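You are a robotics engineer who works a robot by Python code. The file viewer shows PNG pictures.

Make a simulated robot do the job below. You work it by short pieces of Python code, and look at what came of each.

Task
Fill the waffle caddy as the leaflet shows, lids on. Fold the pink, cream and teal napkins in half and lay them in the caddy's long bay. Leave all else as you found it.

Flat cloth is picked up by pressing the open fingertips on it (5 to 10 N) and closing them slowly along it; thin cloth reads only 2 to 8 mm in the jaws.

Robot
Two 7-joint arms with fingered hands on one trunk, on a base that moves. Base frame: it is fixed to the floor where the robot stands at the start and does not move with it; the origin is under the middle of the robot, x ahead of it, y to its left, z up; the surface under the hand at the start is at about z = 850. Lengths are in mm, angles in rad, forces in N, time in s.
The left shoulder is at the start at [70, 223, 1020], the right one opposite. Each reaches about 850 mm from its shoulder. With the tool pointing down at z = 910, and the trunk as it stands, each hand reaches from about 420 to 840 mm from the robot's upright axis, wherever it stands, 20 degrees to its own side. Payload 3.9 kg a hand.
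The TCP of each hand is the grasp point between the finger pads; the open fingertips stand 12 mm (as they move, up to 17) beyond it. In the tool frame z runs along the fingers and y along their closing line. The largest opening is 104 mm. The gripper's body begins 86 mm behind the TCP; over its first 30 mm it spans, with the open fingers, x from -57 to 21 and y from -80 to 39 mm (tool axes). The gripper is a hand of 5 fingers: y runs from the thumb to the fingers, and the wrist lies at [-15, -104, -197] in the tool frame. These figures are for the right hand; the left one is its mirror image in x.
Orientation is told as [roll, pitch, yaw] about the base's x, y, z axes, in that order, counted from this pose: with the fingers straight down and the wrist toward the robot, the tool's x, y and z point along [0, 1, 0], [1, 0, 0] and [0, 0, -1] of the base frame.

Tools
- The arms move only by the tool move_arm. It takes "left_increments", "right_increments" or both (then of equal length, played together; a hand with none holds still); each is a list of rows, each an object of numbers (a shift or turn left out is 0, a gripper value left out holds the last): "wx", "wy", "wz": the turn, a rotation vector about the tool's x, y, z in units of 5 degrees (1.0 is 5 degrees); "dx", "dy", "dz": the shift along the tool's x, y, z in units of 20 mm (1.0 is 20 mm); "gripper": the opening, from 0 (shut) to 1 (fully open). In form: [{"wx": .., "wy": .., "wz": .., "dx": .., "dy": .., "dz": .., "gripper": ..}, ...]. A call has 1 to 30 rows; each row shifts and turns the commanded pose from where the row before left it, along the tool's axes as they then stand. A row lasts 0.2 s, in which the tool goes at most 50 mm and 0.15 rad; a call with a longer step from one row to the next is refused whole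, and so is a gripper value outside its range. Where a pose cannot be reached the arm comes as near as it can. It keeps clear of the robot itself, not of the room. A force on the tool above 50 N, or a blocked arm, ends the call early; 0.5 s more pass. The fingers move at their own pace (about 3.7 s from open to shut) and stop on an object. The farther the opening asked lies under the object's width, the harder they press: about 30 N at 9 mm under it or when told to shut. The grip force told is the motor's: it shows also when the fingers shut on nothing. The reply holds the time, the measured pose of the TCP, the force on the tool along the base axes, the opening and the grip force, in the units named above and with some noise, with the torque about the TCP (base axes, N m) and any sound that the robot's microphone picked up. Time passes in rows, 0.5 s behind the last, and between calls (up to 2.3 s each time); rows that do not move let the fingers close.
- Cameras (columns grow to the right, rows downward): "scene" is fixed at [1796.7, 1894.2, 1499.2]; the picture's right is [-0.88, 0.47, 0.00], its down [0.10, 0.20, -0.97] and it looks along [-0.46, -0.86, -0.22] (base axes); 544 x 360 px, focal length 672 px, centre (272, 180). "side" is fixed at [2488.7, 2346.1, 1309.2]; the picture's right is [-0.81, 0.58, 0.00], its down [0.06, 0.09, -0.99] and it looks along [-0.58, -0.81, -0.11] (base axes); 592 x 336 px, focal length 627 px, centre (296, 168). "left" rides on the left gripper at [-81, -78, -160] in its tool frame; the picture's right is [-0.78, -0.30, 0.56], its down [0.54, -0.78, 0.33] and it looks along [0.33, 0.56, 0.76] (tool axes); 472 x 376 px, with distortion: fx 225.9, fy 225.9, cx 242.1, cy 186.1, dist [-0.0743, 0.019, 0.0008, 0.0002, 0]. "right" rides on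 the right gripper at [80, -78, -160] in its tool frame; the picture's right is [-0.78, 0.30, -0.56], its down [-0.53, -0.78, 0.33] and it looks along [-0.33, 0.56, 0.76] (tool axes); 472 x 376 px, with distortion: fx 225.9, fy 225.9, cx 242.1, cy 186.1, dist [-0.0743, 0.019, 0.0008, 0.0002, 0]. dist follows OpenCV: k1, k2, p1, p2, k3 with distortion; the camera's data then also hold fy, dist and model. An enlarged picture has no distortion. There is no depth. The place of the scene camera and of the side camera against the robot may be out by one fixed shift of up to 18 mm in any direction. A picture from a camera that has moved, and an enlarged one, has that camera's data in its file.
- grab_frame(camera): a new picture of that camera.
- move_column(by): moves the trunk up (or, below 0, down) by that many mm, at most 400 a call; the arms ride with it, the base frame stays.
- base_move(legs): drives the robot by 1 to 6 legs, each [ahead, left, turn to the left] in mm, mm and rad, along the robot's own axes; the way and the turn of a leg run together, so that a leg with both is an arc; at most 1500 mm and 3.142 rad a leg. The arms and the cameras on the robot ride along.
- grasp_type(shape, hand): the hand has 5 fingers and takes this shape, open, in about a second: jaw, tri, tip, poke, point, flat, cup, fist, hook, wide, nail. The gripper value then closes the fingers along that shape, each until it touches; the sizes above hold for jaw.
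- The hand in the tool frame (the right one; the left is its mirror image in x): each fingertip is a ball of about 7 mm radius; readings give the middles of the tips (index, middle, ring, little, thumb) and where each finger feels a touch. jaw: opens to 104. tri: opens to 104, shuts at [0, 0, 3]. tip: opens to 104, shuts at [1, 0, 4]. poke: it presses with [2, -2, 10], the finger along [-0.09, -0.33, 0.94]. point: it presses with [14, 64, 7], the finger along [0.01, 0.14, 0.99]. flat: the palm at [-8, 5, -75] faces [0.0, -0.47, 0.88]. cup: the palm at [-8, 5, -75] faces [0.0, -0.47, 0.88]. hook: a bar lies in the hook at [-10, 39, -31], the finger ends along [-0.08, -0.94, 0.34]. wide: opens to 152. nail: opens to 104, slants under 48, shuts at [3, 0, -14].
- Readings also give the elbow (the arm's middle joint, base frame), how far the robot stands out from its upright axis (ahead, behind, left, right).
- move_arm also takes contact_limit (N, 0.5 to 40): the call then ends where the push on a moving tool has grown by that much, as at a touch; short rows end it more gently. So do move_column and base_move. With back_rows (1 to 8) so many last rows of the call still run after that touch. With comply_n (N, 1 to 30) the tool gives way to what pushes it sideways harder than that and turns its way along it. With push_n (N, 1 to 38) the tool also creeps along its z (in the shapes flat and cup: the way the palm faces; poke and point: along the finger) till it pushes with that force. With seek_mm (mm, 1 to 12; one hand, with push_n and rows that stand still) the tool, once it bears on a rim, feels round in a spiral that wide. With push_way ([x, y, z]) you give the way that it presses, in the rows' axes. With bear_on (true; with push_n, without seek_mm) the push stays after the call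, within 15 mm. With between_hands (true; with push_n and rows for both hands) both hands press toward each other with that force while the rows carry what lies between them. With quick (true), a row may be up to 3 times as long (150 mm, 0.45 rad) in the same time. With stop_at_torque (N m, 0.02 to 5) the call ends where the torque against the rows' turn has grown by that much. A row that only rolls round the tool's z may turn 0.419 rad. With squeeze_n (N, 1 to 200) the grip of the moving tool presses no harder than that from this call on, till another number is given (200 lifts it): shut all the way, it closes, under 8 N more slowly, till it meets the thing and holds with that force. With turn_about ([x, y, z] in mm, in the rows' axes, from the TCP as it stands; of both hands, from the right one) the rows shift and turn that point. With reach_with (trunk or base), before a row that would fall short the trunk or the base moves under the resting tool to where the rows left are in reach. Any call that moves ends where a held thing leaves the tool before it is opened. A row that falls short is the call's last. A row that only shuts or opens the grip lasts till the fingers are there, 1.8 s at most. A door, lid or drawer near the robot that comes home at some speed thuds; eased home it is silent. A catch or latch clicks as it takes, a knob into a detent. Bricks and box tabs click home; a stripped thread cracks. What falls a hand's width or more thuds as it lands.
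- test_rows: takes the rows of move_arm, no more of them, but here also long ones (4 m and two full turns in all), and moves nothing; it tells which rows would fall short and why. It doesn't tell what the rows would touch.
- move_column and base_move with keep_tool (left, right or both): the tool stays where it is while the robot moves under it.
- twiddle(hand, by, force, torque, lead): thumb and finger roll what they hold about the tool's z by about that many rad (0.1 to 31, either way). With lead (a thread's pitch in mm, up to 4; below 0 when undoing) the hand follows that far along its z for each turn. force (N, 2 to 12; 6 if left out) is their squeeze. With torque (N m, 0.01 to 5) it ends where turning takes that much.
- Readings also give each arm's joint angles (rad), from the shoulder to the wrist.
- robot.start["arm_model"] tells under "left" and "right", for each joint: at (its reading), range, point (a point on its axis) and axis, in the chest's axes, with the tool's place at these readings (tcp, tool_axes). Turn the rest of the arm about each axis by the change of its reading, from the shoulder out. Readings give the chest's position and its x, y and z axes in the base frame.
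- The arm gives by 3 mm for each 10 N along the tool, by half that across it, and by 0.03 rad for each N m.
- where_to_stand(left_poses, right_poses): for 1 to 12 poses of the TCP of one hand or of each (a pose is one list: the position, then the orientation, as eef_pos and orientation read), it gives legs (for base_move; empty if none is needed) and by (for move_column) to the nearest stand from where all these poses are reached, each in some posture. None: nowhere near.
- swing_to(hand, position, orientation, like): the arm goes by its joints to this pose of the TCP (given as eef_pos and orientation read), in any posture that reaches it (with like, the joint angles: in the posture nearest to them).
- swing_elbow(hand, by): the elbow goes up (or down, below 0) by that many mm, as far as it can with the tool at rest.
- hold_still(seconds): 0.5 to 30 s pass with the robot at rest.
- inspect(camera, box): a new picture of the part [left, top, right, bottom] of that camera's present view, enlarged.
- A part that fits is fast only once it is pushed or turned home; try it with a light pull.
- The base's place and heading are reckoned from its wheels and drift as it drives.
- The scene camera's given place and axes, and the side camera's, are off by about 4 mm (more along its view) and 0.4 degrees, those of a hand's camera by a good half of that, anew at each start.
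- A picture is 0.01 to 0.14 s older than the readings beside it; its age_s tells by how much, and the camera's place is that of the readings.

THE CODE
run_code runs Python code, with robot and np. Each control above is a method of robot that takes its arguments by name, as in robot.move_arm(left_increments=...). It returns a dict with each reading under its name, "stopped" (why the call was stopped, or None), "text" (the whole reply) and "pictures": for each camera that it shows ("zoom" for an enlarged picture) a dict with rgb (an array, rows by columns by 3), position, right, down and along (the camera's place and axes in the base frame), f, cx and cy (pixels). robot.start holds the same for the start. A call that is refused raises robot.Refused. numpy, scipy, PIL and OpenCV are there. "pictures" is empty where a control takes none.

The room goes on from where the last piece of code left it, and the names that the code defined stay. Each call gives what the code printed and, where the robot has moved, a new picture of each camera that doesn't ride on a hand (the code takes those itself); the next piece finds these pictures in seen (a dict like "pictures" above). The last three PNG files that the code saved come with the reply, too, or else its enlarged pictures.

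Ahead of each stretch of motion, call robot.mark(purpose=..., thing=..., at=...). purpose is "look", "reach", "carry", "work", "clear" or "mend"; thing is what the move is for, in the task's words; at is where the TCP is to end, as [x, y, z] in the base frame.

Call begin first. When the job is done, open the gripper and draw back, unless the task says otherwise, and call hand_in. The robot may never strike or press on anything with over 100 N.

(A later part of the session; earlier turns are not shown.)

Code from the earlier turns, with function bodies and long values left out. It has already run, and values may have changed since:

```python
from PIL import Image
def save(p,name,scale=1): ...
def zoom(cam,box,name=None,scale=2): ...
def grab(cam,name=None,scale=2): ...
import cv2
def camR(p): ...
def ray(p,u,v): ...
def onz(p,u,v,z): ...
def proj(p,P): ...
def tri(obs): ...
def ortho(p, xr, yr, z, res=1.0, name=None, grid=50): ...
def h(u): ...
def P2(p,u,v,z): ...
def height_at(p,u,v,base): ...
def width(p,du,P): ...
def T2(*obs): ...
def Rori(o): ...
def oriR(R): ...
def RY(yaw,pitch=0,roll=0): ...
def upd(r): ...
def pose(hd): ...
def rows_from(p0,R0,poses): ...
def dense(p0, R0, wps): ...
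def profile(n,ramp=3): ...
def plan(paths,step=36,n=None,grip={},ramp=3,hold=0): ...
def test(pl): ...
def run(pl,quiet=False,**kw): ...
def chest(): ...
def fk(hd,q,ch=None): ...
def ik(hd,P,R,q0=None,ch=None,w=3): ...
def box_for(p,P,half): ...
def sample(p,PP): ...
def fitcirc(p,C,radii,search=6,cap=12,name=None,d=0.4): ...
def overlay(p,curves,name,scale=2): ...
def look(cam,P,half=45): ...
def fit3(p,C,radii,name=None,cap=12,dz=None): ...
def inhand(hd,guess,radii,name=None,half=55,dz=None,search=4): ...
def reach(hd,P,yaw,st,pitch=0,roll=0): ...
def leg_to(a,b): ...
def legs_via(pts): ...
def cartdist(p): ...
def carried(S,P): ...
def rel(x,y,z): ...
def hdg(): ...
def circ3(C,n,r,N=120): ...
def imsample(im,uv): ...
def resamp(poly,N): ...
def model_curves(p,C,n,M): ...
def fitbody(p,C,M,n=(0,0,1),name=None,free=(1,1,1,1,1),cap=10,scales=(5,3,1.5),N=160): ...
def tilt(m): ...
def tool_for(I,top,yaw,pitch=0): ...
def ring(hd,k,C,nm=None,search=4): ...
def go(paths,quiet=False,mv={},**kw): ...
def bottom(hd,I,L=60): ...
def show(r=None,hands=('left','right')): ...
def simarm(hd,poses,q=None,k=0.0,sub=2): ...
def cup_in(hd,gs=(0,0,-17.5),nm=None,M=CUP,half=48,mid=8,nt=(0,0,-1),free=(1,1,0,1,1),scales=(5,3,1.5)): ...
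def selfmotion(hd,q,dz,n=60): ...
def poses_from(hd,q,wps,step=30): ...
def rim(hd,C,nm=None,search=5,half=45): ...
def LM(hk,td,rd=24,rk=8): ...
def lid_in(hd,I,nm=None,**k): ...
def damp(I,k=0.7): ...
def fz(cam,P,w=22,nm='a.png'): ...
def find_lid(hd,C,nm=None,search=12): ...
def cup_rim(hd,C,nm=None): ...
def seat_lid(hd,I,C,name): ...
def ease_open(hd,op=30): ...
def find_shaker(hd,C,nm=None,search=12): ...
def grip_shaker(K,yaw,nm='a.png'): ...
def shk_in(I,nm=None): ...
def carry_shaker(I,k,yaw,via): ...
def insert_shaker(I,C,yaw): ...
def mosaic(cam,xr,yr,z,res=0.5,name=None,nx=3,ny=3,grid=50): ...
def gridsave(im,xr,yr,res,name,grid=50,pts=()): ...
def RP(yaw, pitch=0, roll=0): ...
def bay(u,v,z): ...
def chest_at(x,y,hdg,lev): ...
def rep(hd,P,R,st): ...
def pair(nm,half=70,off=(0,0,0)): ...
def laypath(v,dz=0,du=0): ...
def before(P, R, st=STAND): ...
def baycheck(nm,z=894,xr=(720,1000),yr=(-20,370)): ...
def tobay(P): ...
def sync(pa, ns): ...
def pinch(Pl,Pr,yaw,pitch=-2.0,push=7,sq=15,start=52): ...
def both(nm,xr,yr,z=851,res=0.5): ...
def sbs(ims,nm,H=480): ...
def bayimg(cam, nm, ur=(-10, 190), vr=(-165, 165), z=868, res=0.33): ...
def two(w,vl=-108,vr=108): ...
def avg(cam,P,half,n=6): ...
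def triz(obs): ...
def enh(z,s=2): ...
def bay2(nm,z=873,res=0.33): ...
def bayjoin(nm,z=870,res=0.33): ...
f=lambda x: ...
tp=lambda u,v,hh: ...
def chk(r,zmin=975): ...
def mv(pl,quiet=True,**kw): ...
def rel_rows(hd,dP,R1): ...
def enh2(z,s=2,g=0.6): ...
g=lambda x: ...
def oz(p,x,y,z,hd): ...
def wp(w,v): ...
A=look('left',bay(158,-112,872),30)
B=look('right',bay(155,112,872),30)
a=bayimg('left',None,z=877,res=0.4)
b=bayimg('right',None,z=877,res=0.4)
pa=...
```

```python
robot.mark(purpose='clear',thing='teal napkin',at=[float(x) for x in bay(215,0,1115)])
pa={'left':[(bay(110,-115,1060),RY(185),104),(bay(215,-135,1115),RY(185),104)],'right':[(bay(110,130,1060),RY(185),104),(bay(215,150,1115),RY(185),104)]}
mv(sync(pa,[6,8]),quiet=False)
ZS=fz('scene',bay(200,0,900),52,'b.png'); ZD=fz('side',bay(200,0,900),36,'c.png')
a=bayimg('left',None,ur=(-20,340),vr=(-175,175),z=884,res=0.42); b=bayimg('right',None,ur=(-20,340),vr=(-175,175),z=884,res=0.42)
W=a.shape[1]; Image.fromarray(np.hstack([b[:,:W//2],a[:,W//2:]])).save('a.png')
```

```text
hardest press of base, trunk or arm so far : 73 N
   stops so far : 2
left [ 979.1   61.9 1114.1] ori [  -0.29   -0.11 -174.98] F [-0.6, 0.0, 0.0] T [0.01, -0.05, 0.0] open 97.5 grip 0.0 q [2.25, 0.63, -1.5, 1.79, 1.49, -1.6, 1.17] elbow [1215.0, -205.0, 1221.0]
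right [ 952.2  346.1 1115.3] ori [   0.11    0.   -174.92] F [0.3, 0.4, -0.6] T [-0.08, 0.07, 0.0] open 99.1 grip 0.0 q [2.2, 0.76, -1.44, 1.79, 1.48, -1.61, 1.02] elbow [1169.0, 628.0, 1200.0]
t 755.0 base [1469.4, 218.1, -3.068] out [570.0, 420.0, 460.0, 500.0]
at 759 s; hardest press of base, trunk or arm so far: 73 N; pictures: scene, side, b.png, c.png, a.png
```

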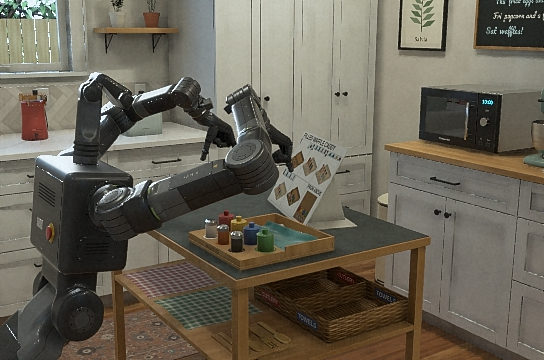

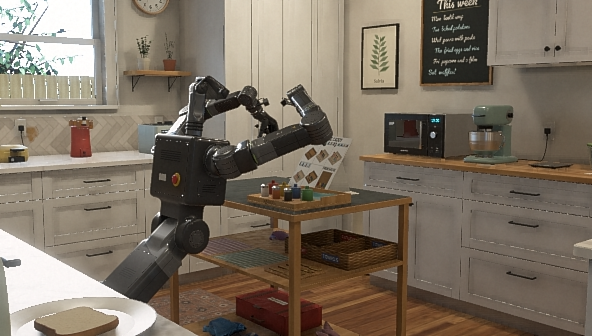

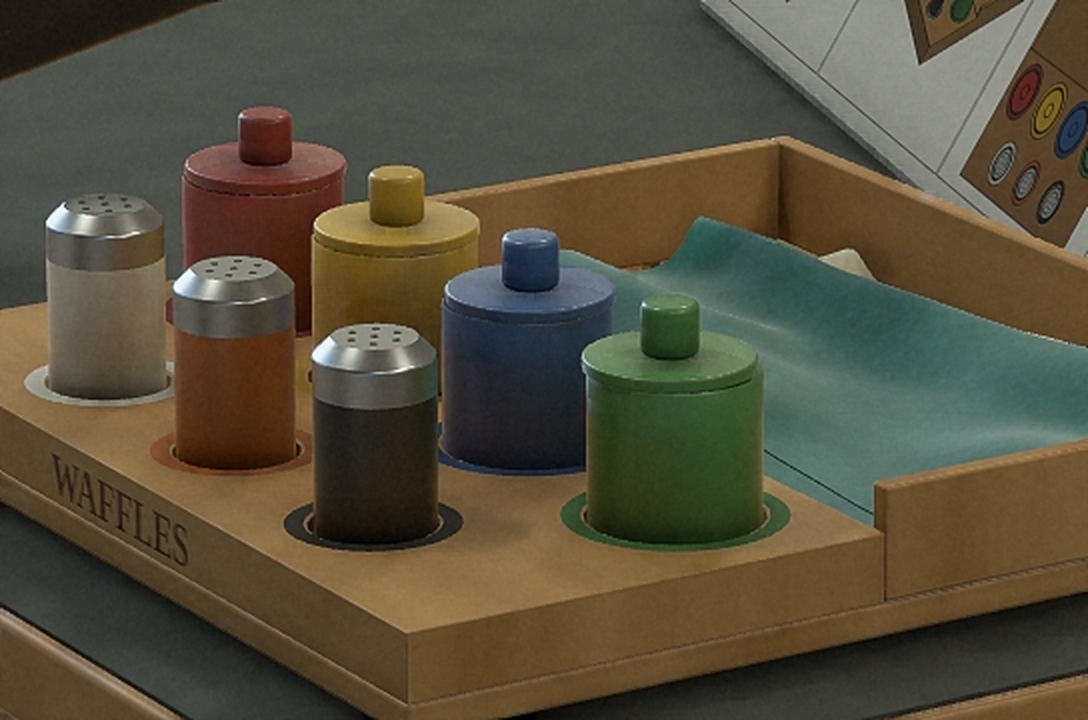

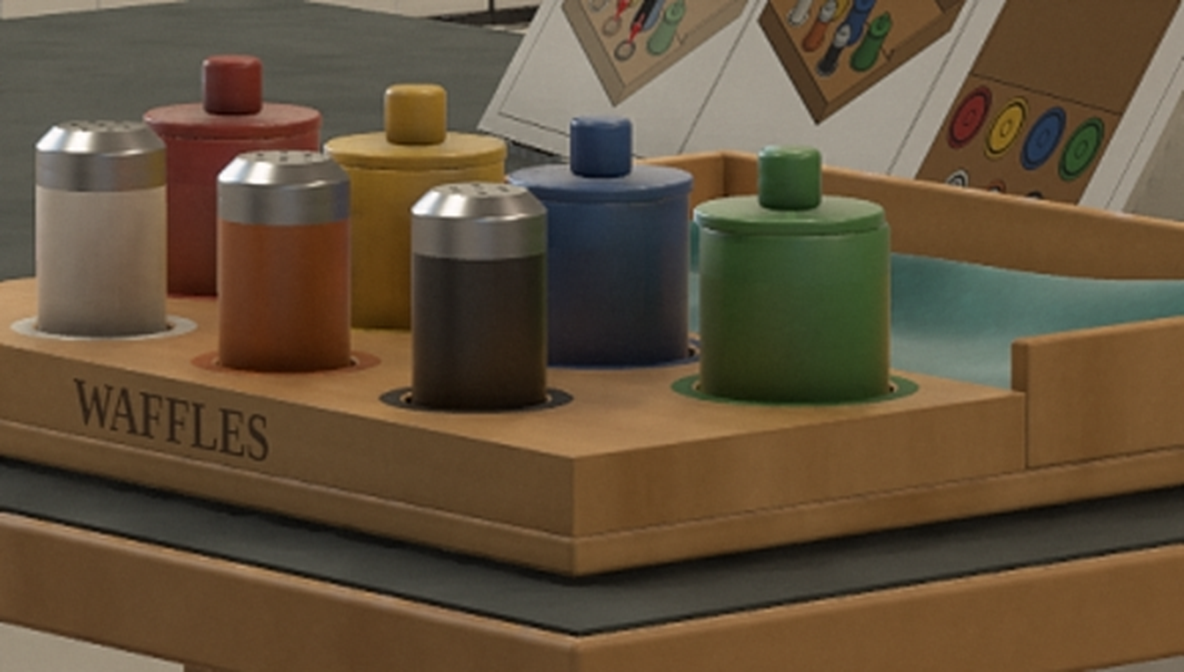

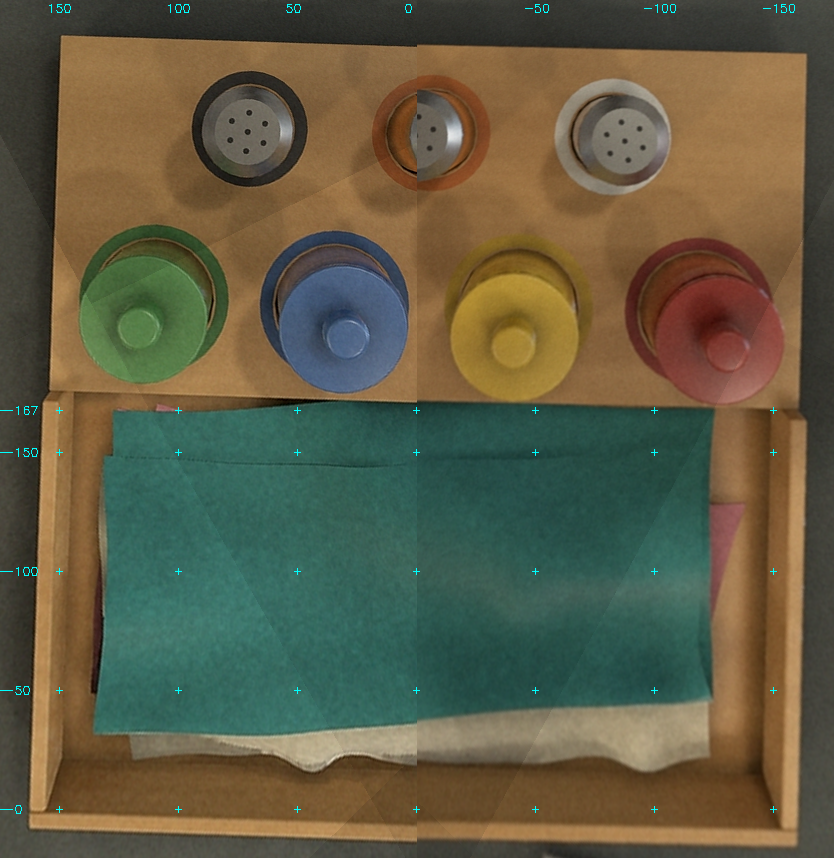

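```python
ims=[]
for v in (110,35,-40,-115):
    z=fz('side',bay(212,v,922),10,None); ims.append(cv2.resize(np.asarray(z['rgb']).astype(np.uint8),None,fx=0.95,fy=0.95,interpolation=cv2.INTER_AREA))
Image.fromarray(np.vstack([np.hstack(ims[:2]),np.hstack(ims[2:])])).save('a.png')
fz('scene',[640,-100,1010],64,'b.png')
s0=robot.start['pictures']; s1={c:grab(c) for c in ('scene','side')}
top=np.hstack([s0['scene']['rgb'],s1['scene']['rgb']]); bot=np.hstack([s0['side']['rgb'],s1['side']['rgb']])
top=cv2.resize(top.astype(np.uint8),(1500,int(1500*top.shape[0]/top.shape[1])),interpolation=cv2.INTER_CUBIC); bot=cv2.resize(bot.astype(np.uint8),(1500,int(1500*bot.shape[0]/bot.shape[1])),interpolation=cv2.INTER_CUBIC)
Image.fromarray(np.vstack([top,bot])).save('c.png')
```

```text
at 763 s; hardest press of base, trunk or arm so far: 73 N; pictures: a.png, b.png, c.png
```

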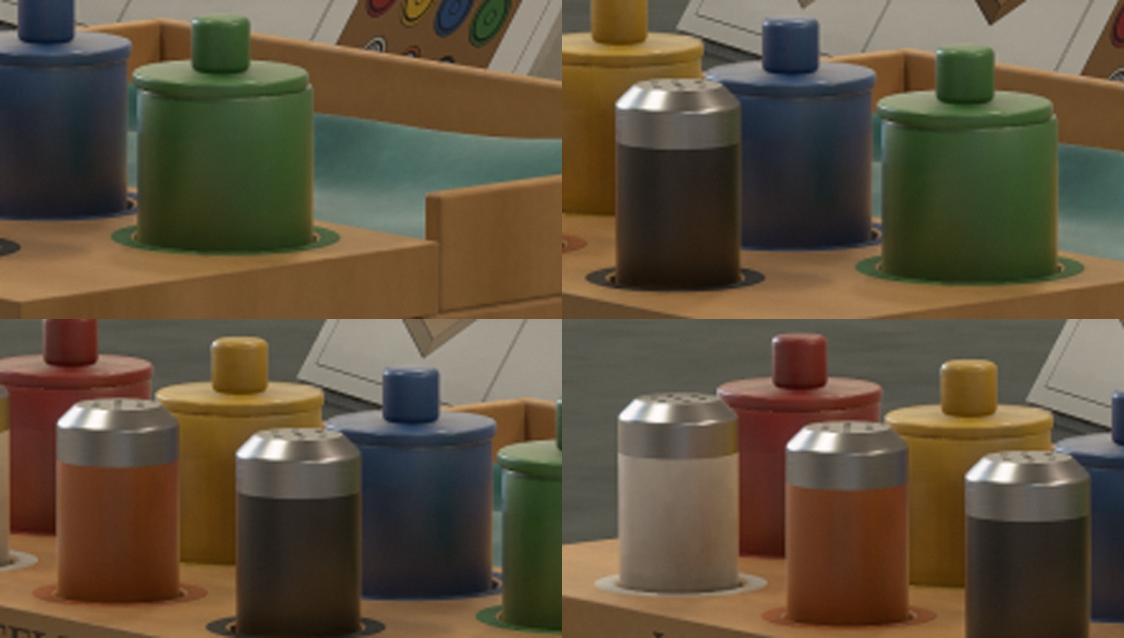

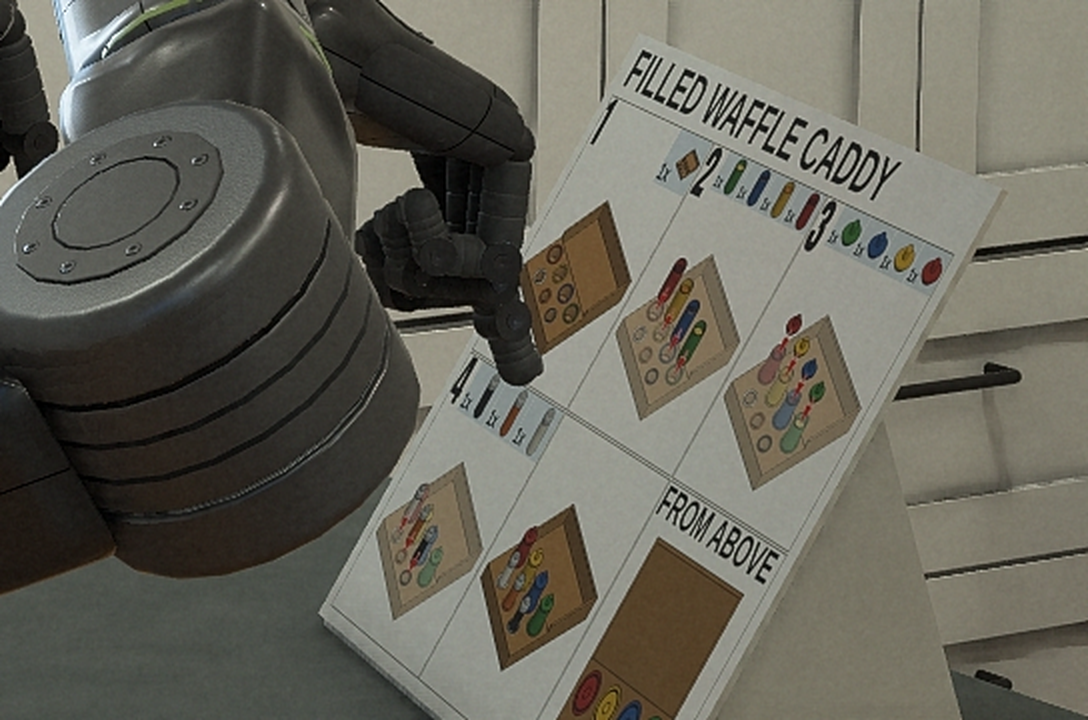

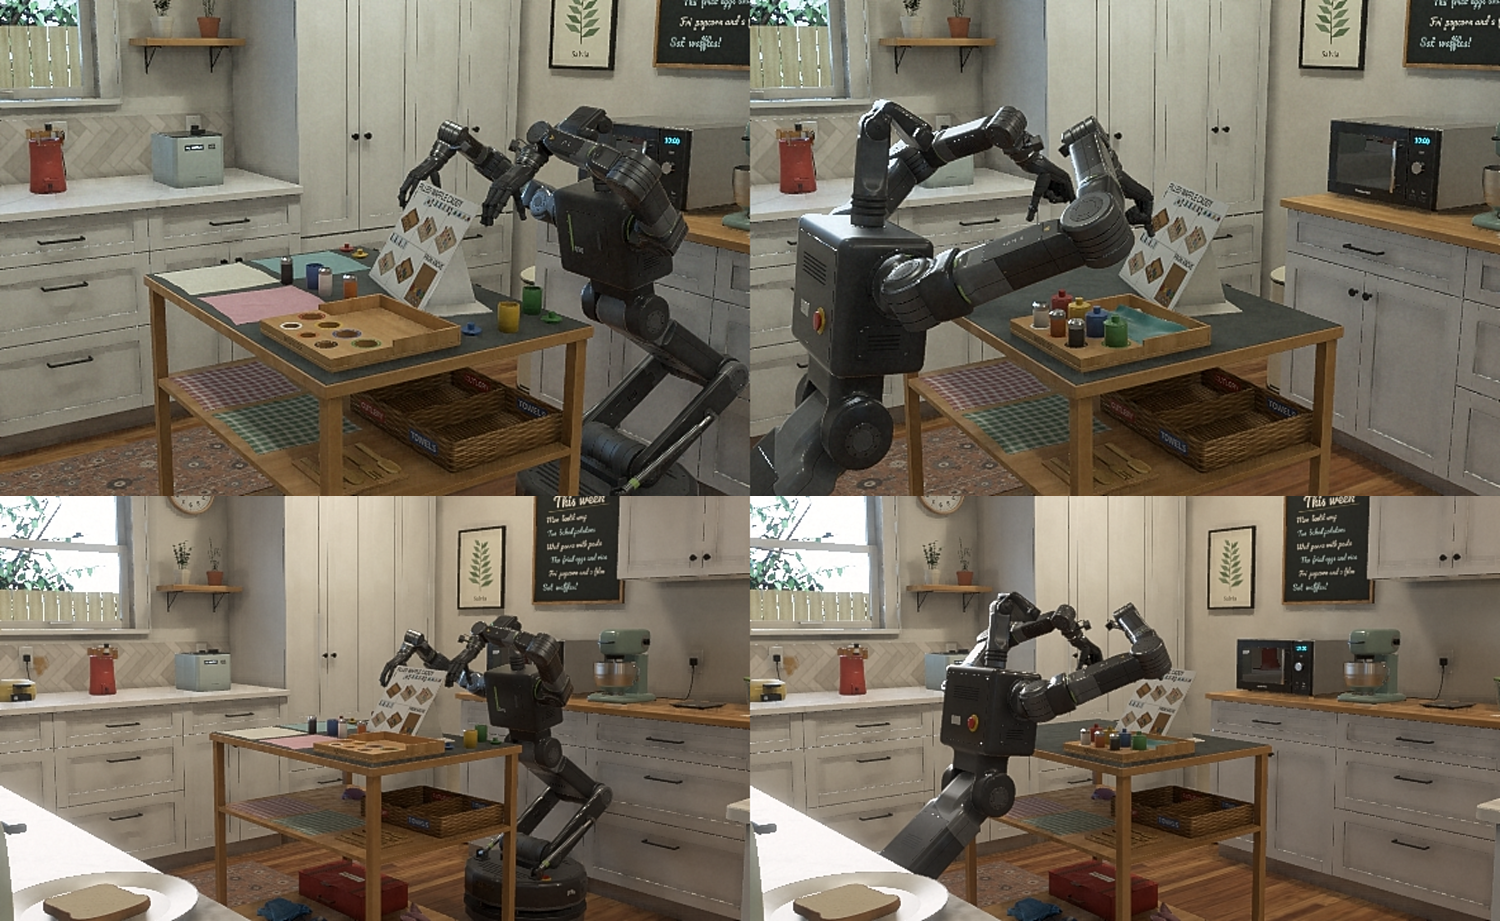

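Request:
hand_in()

```text
Handed in.
```

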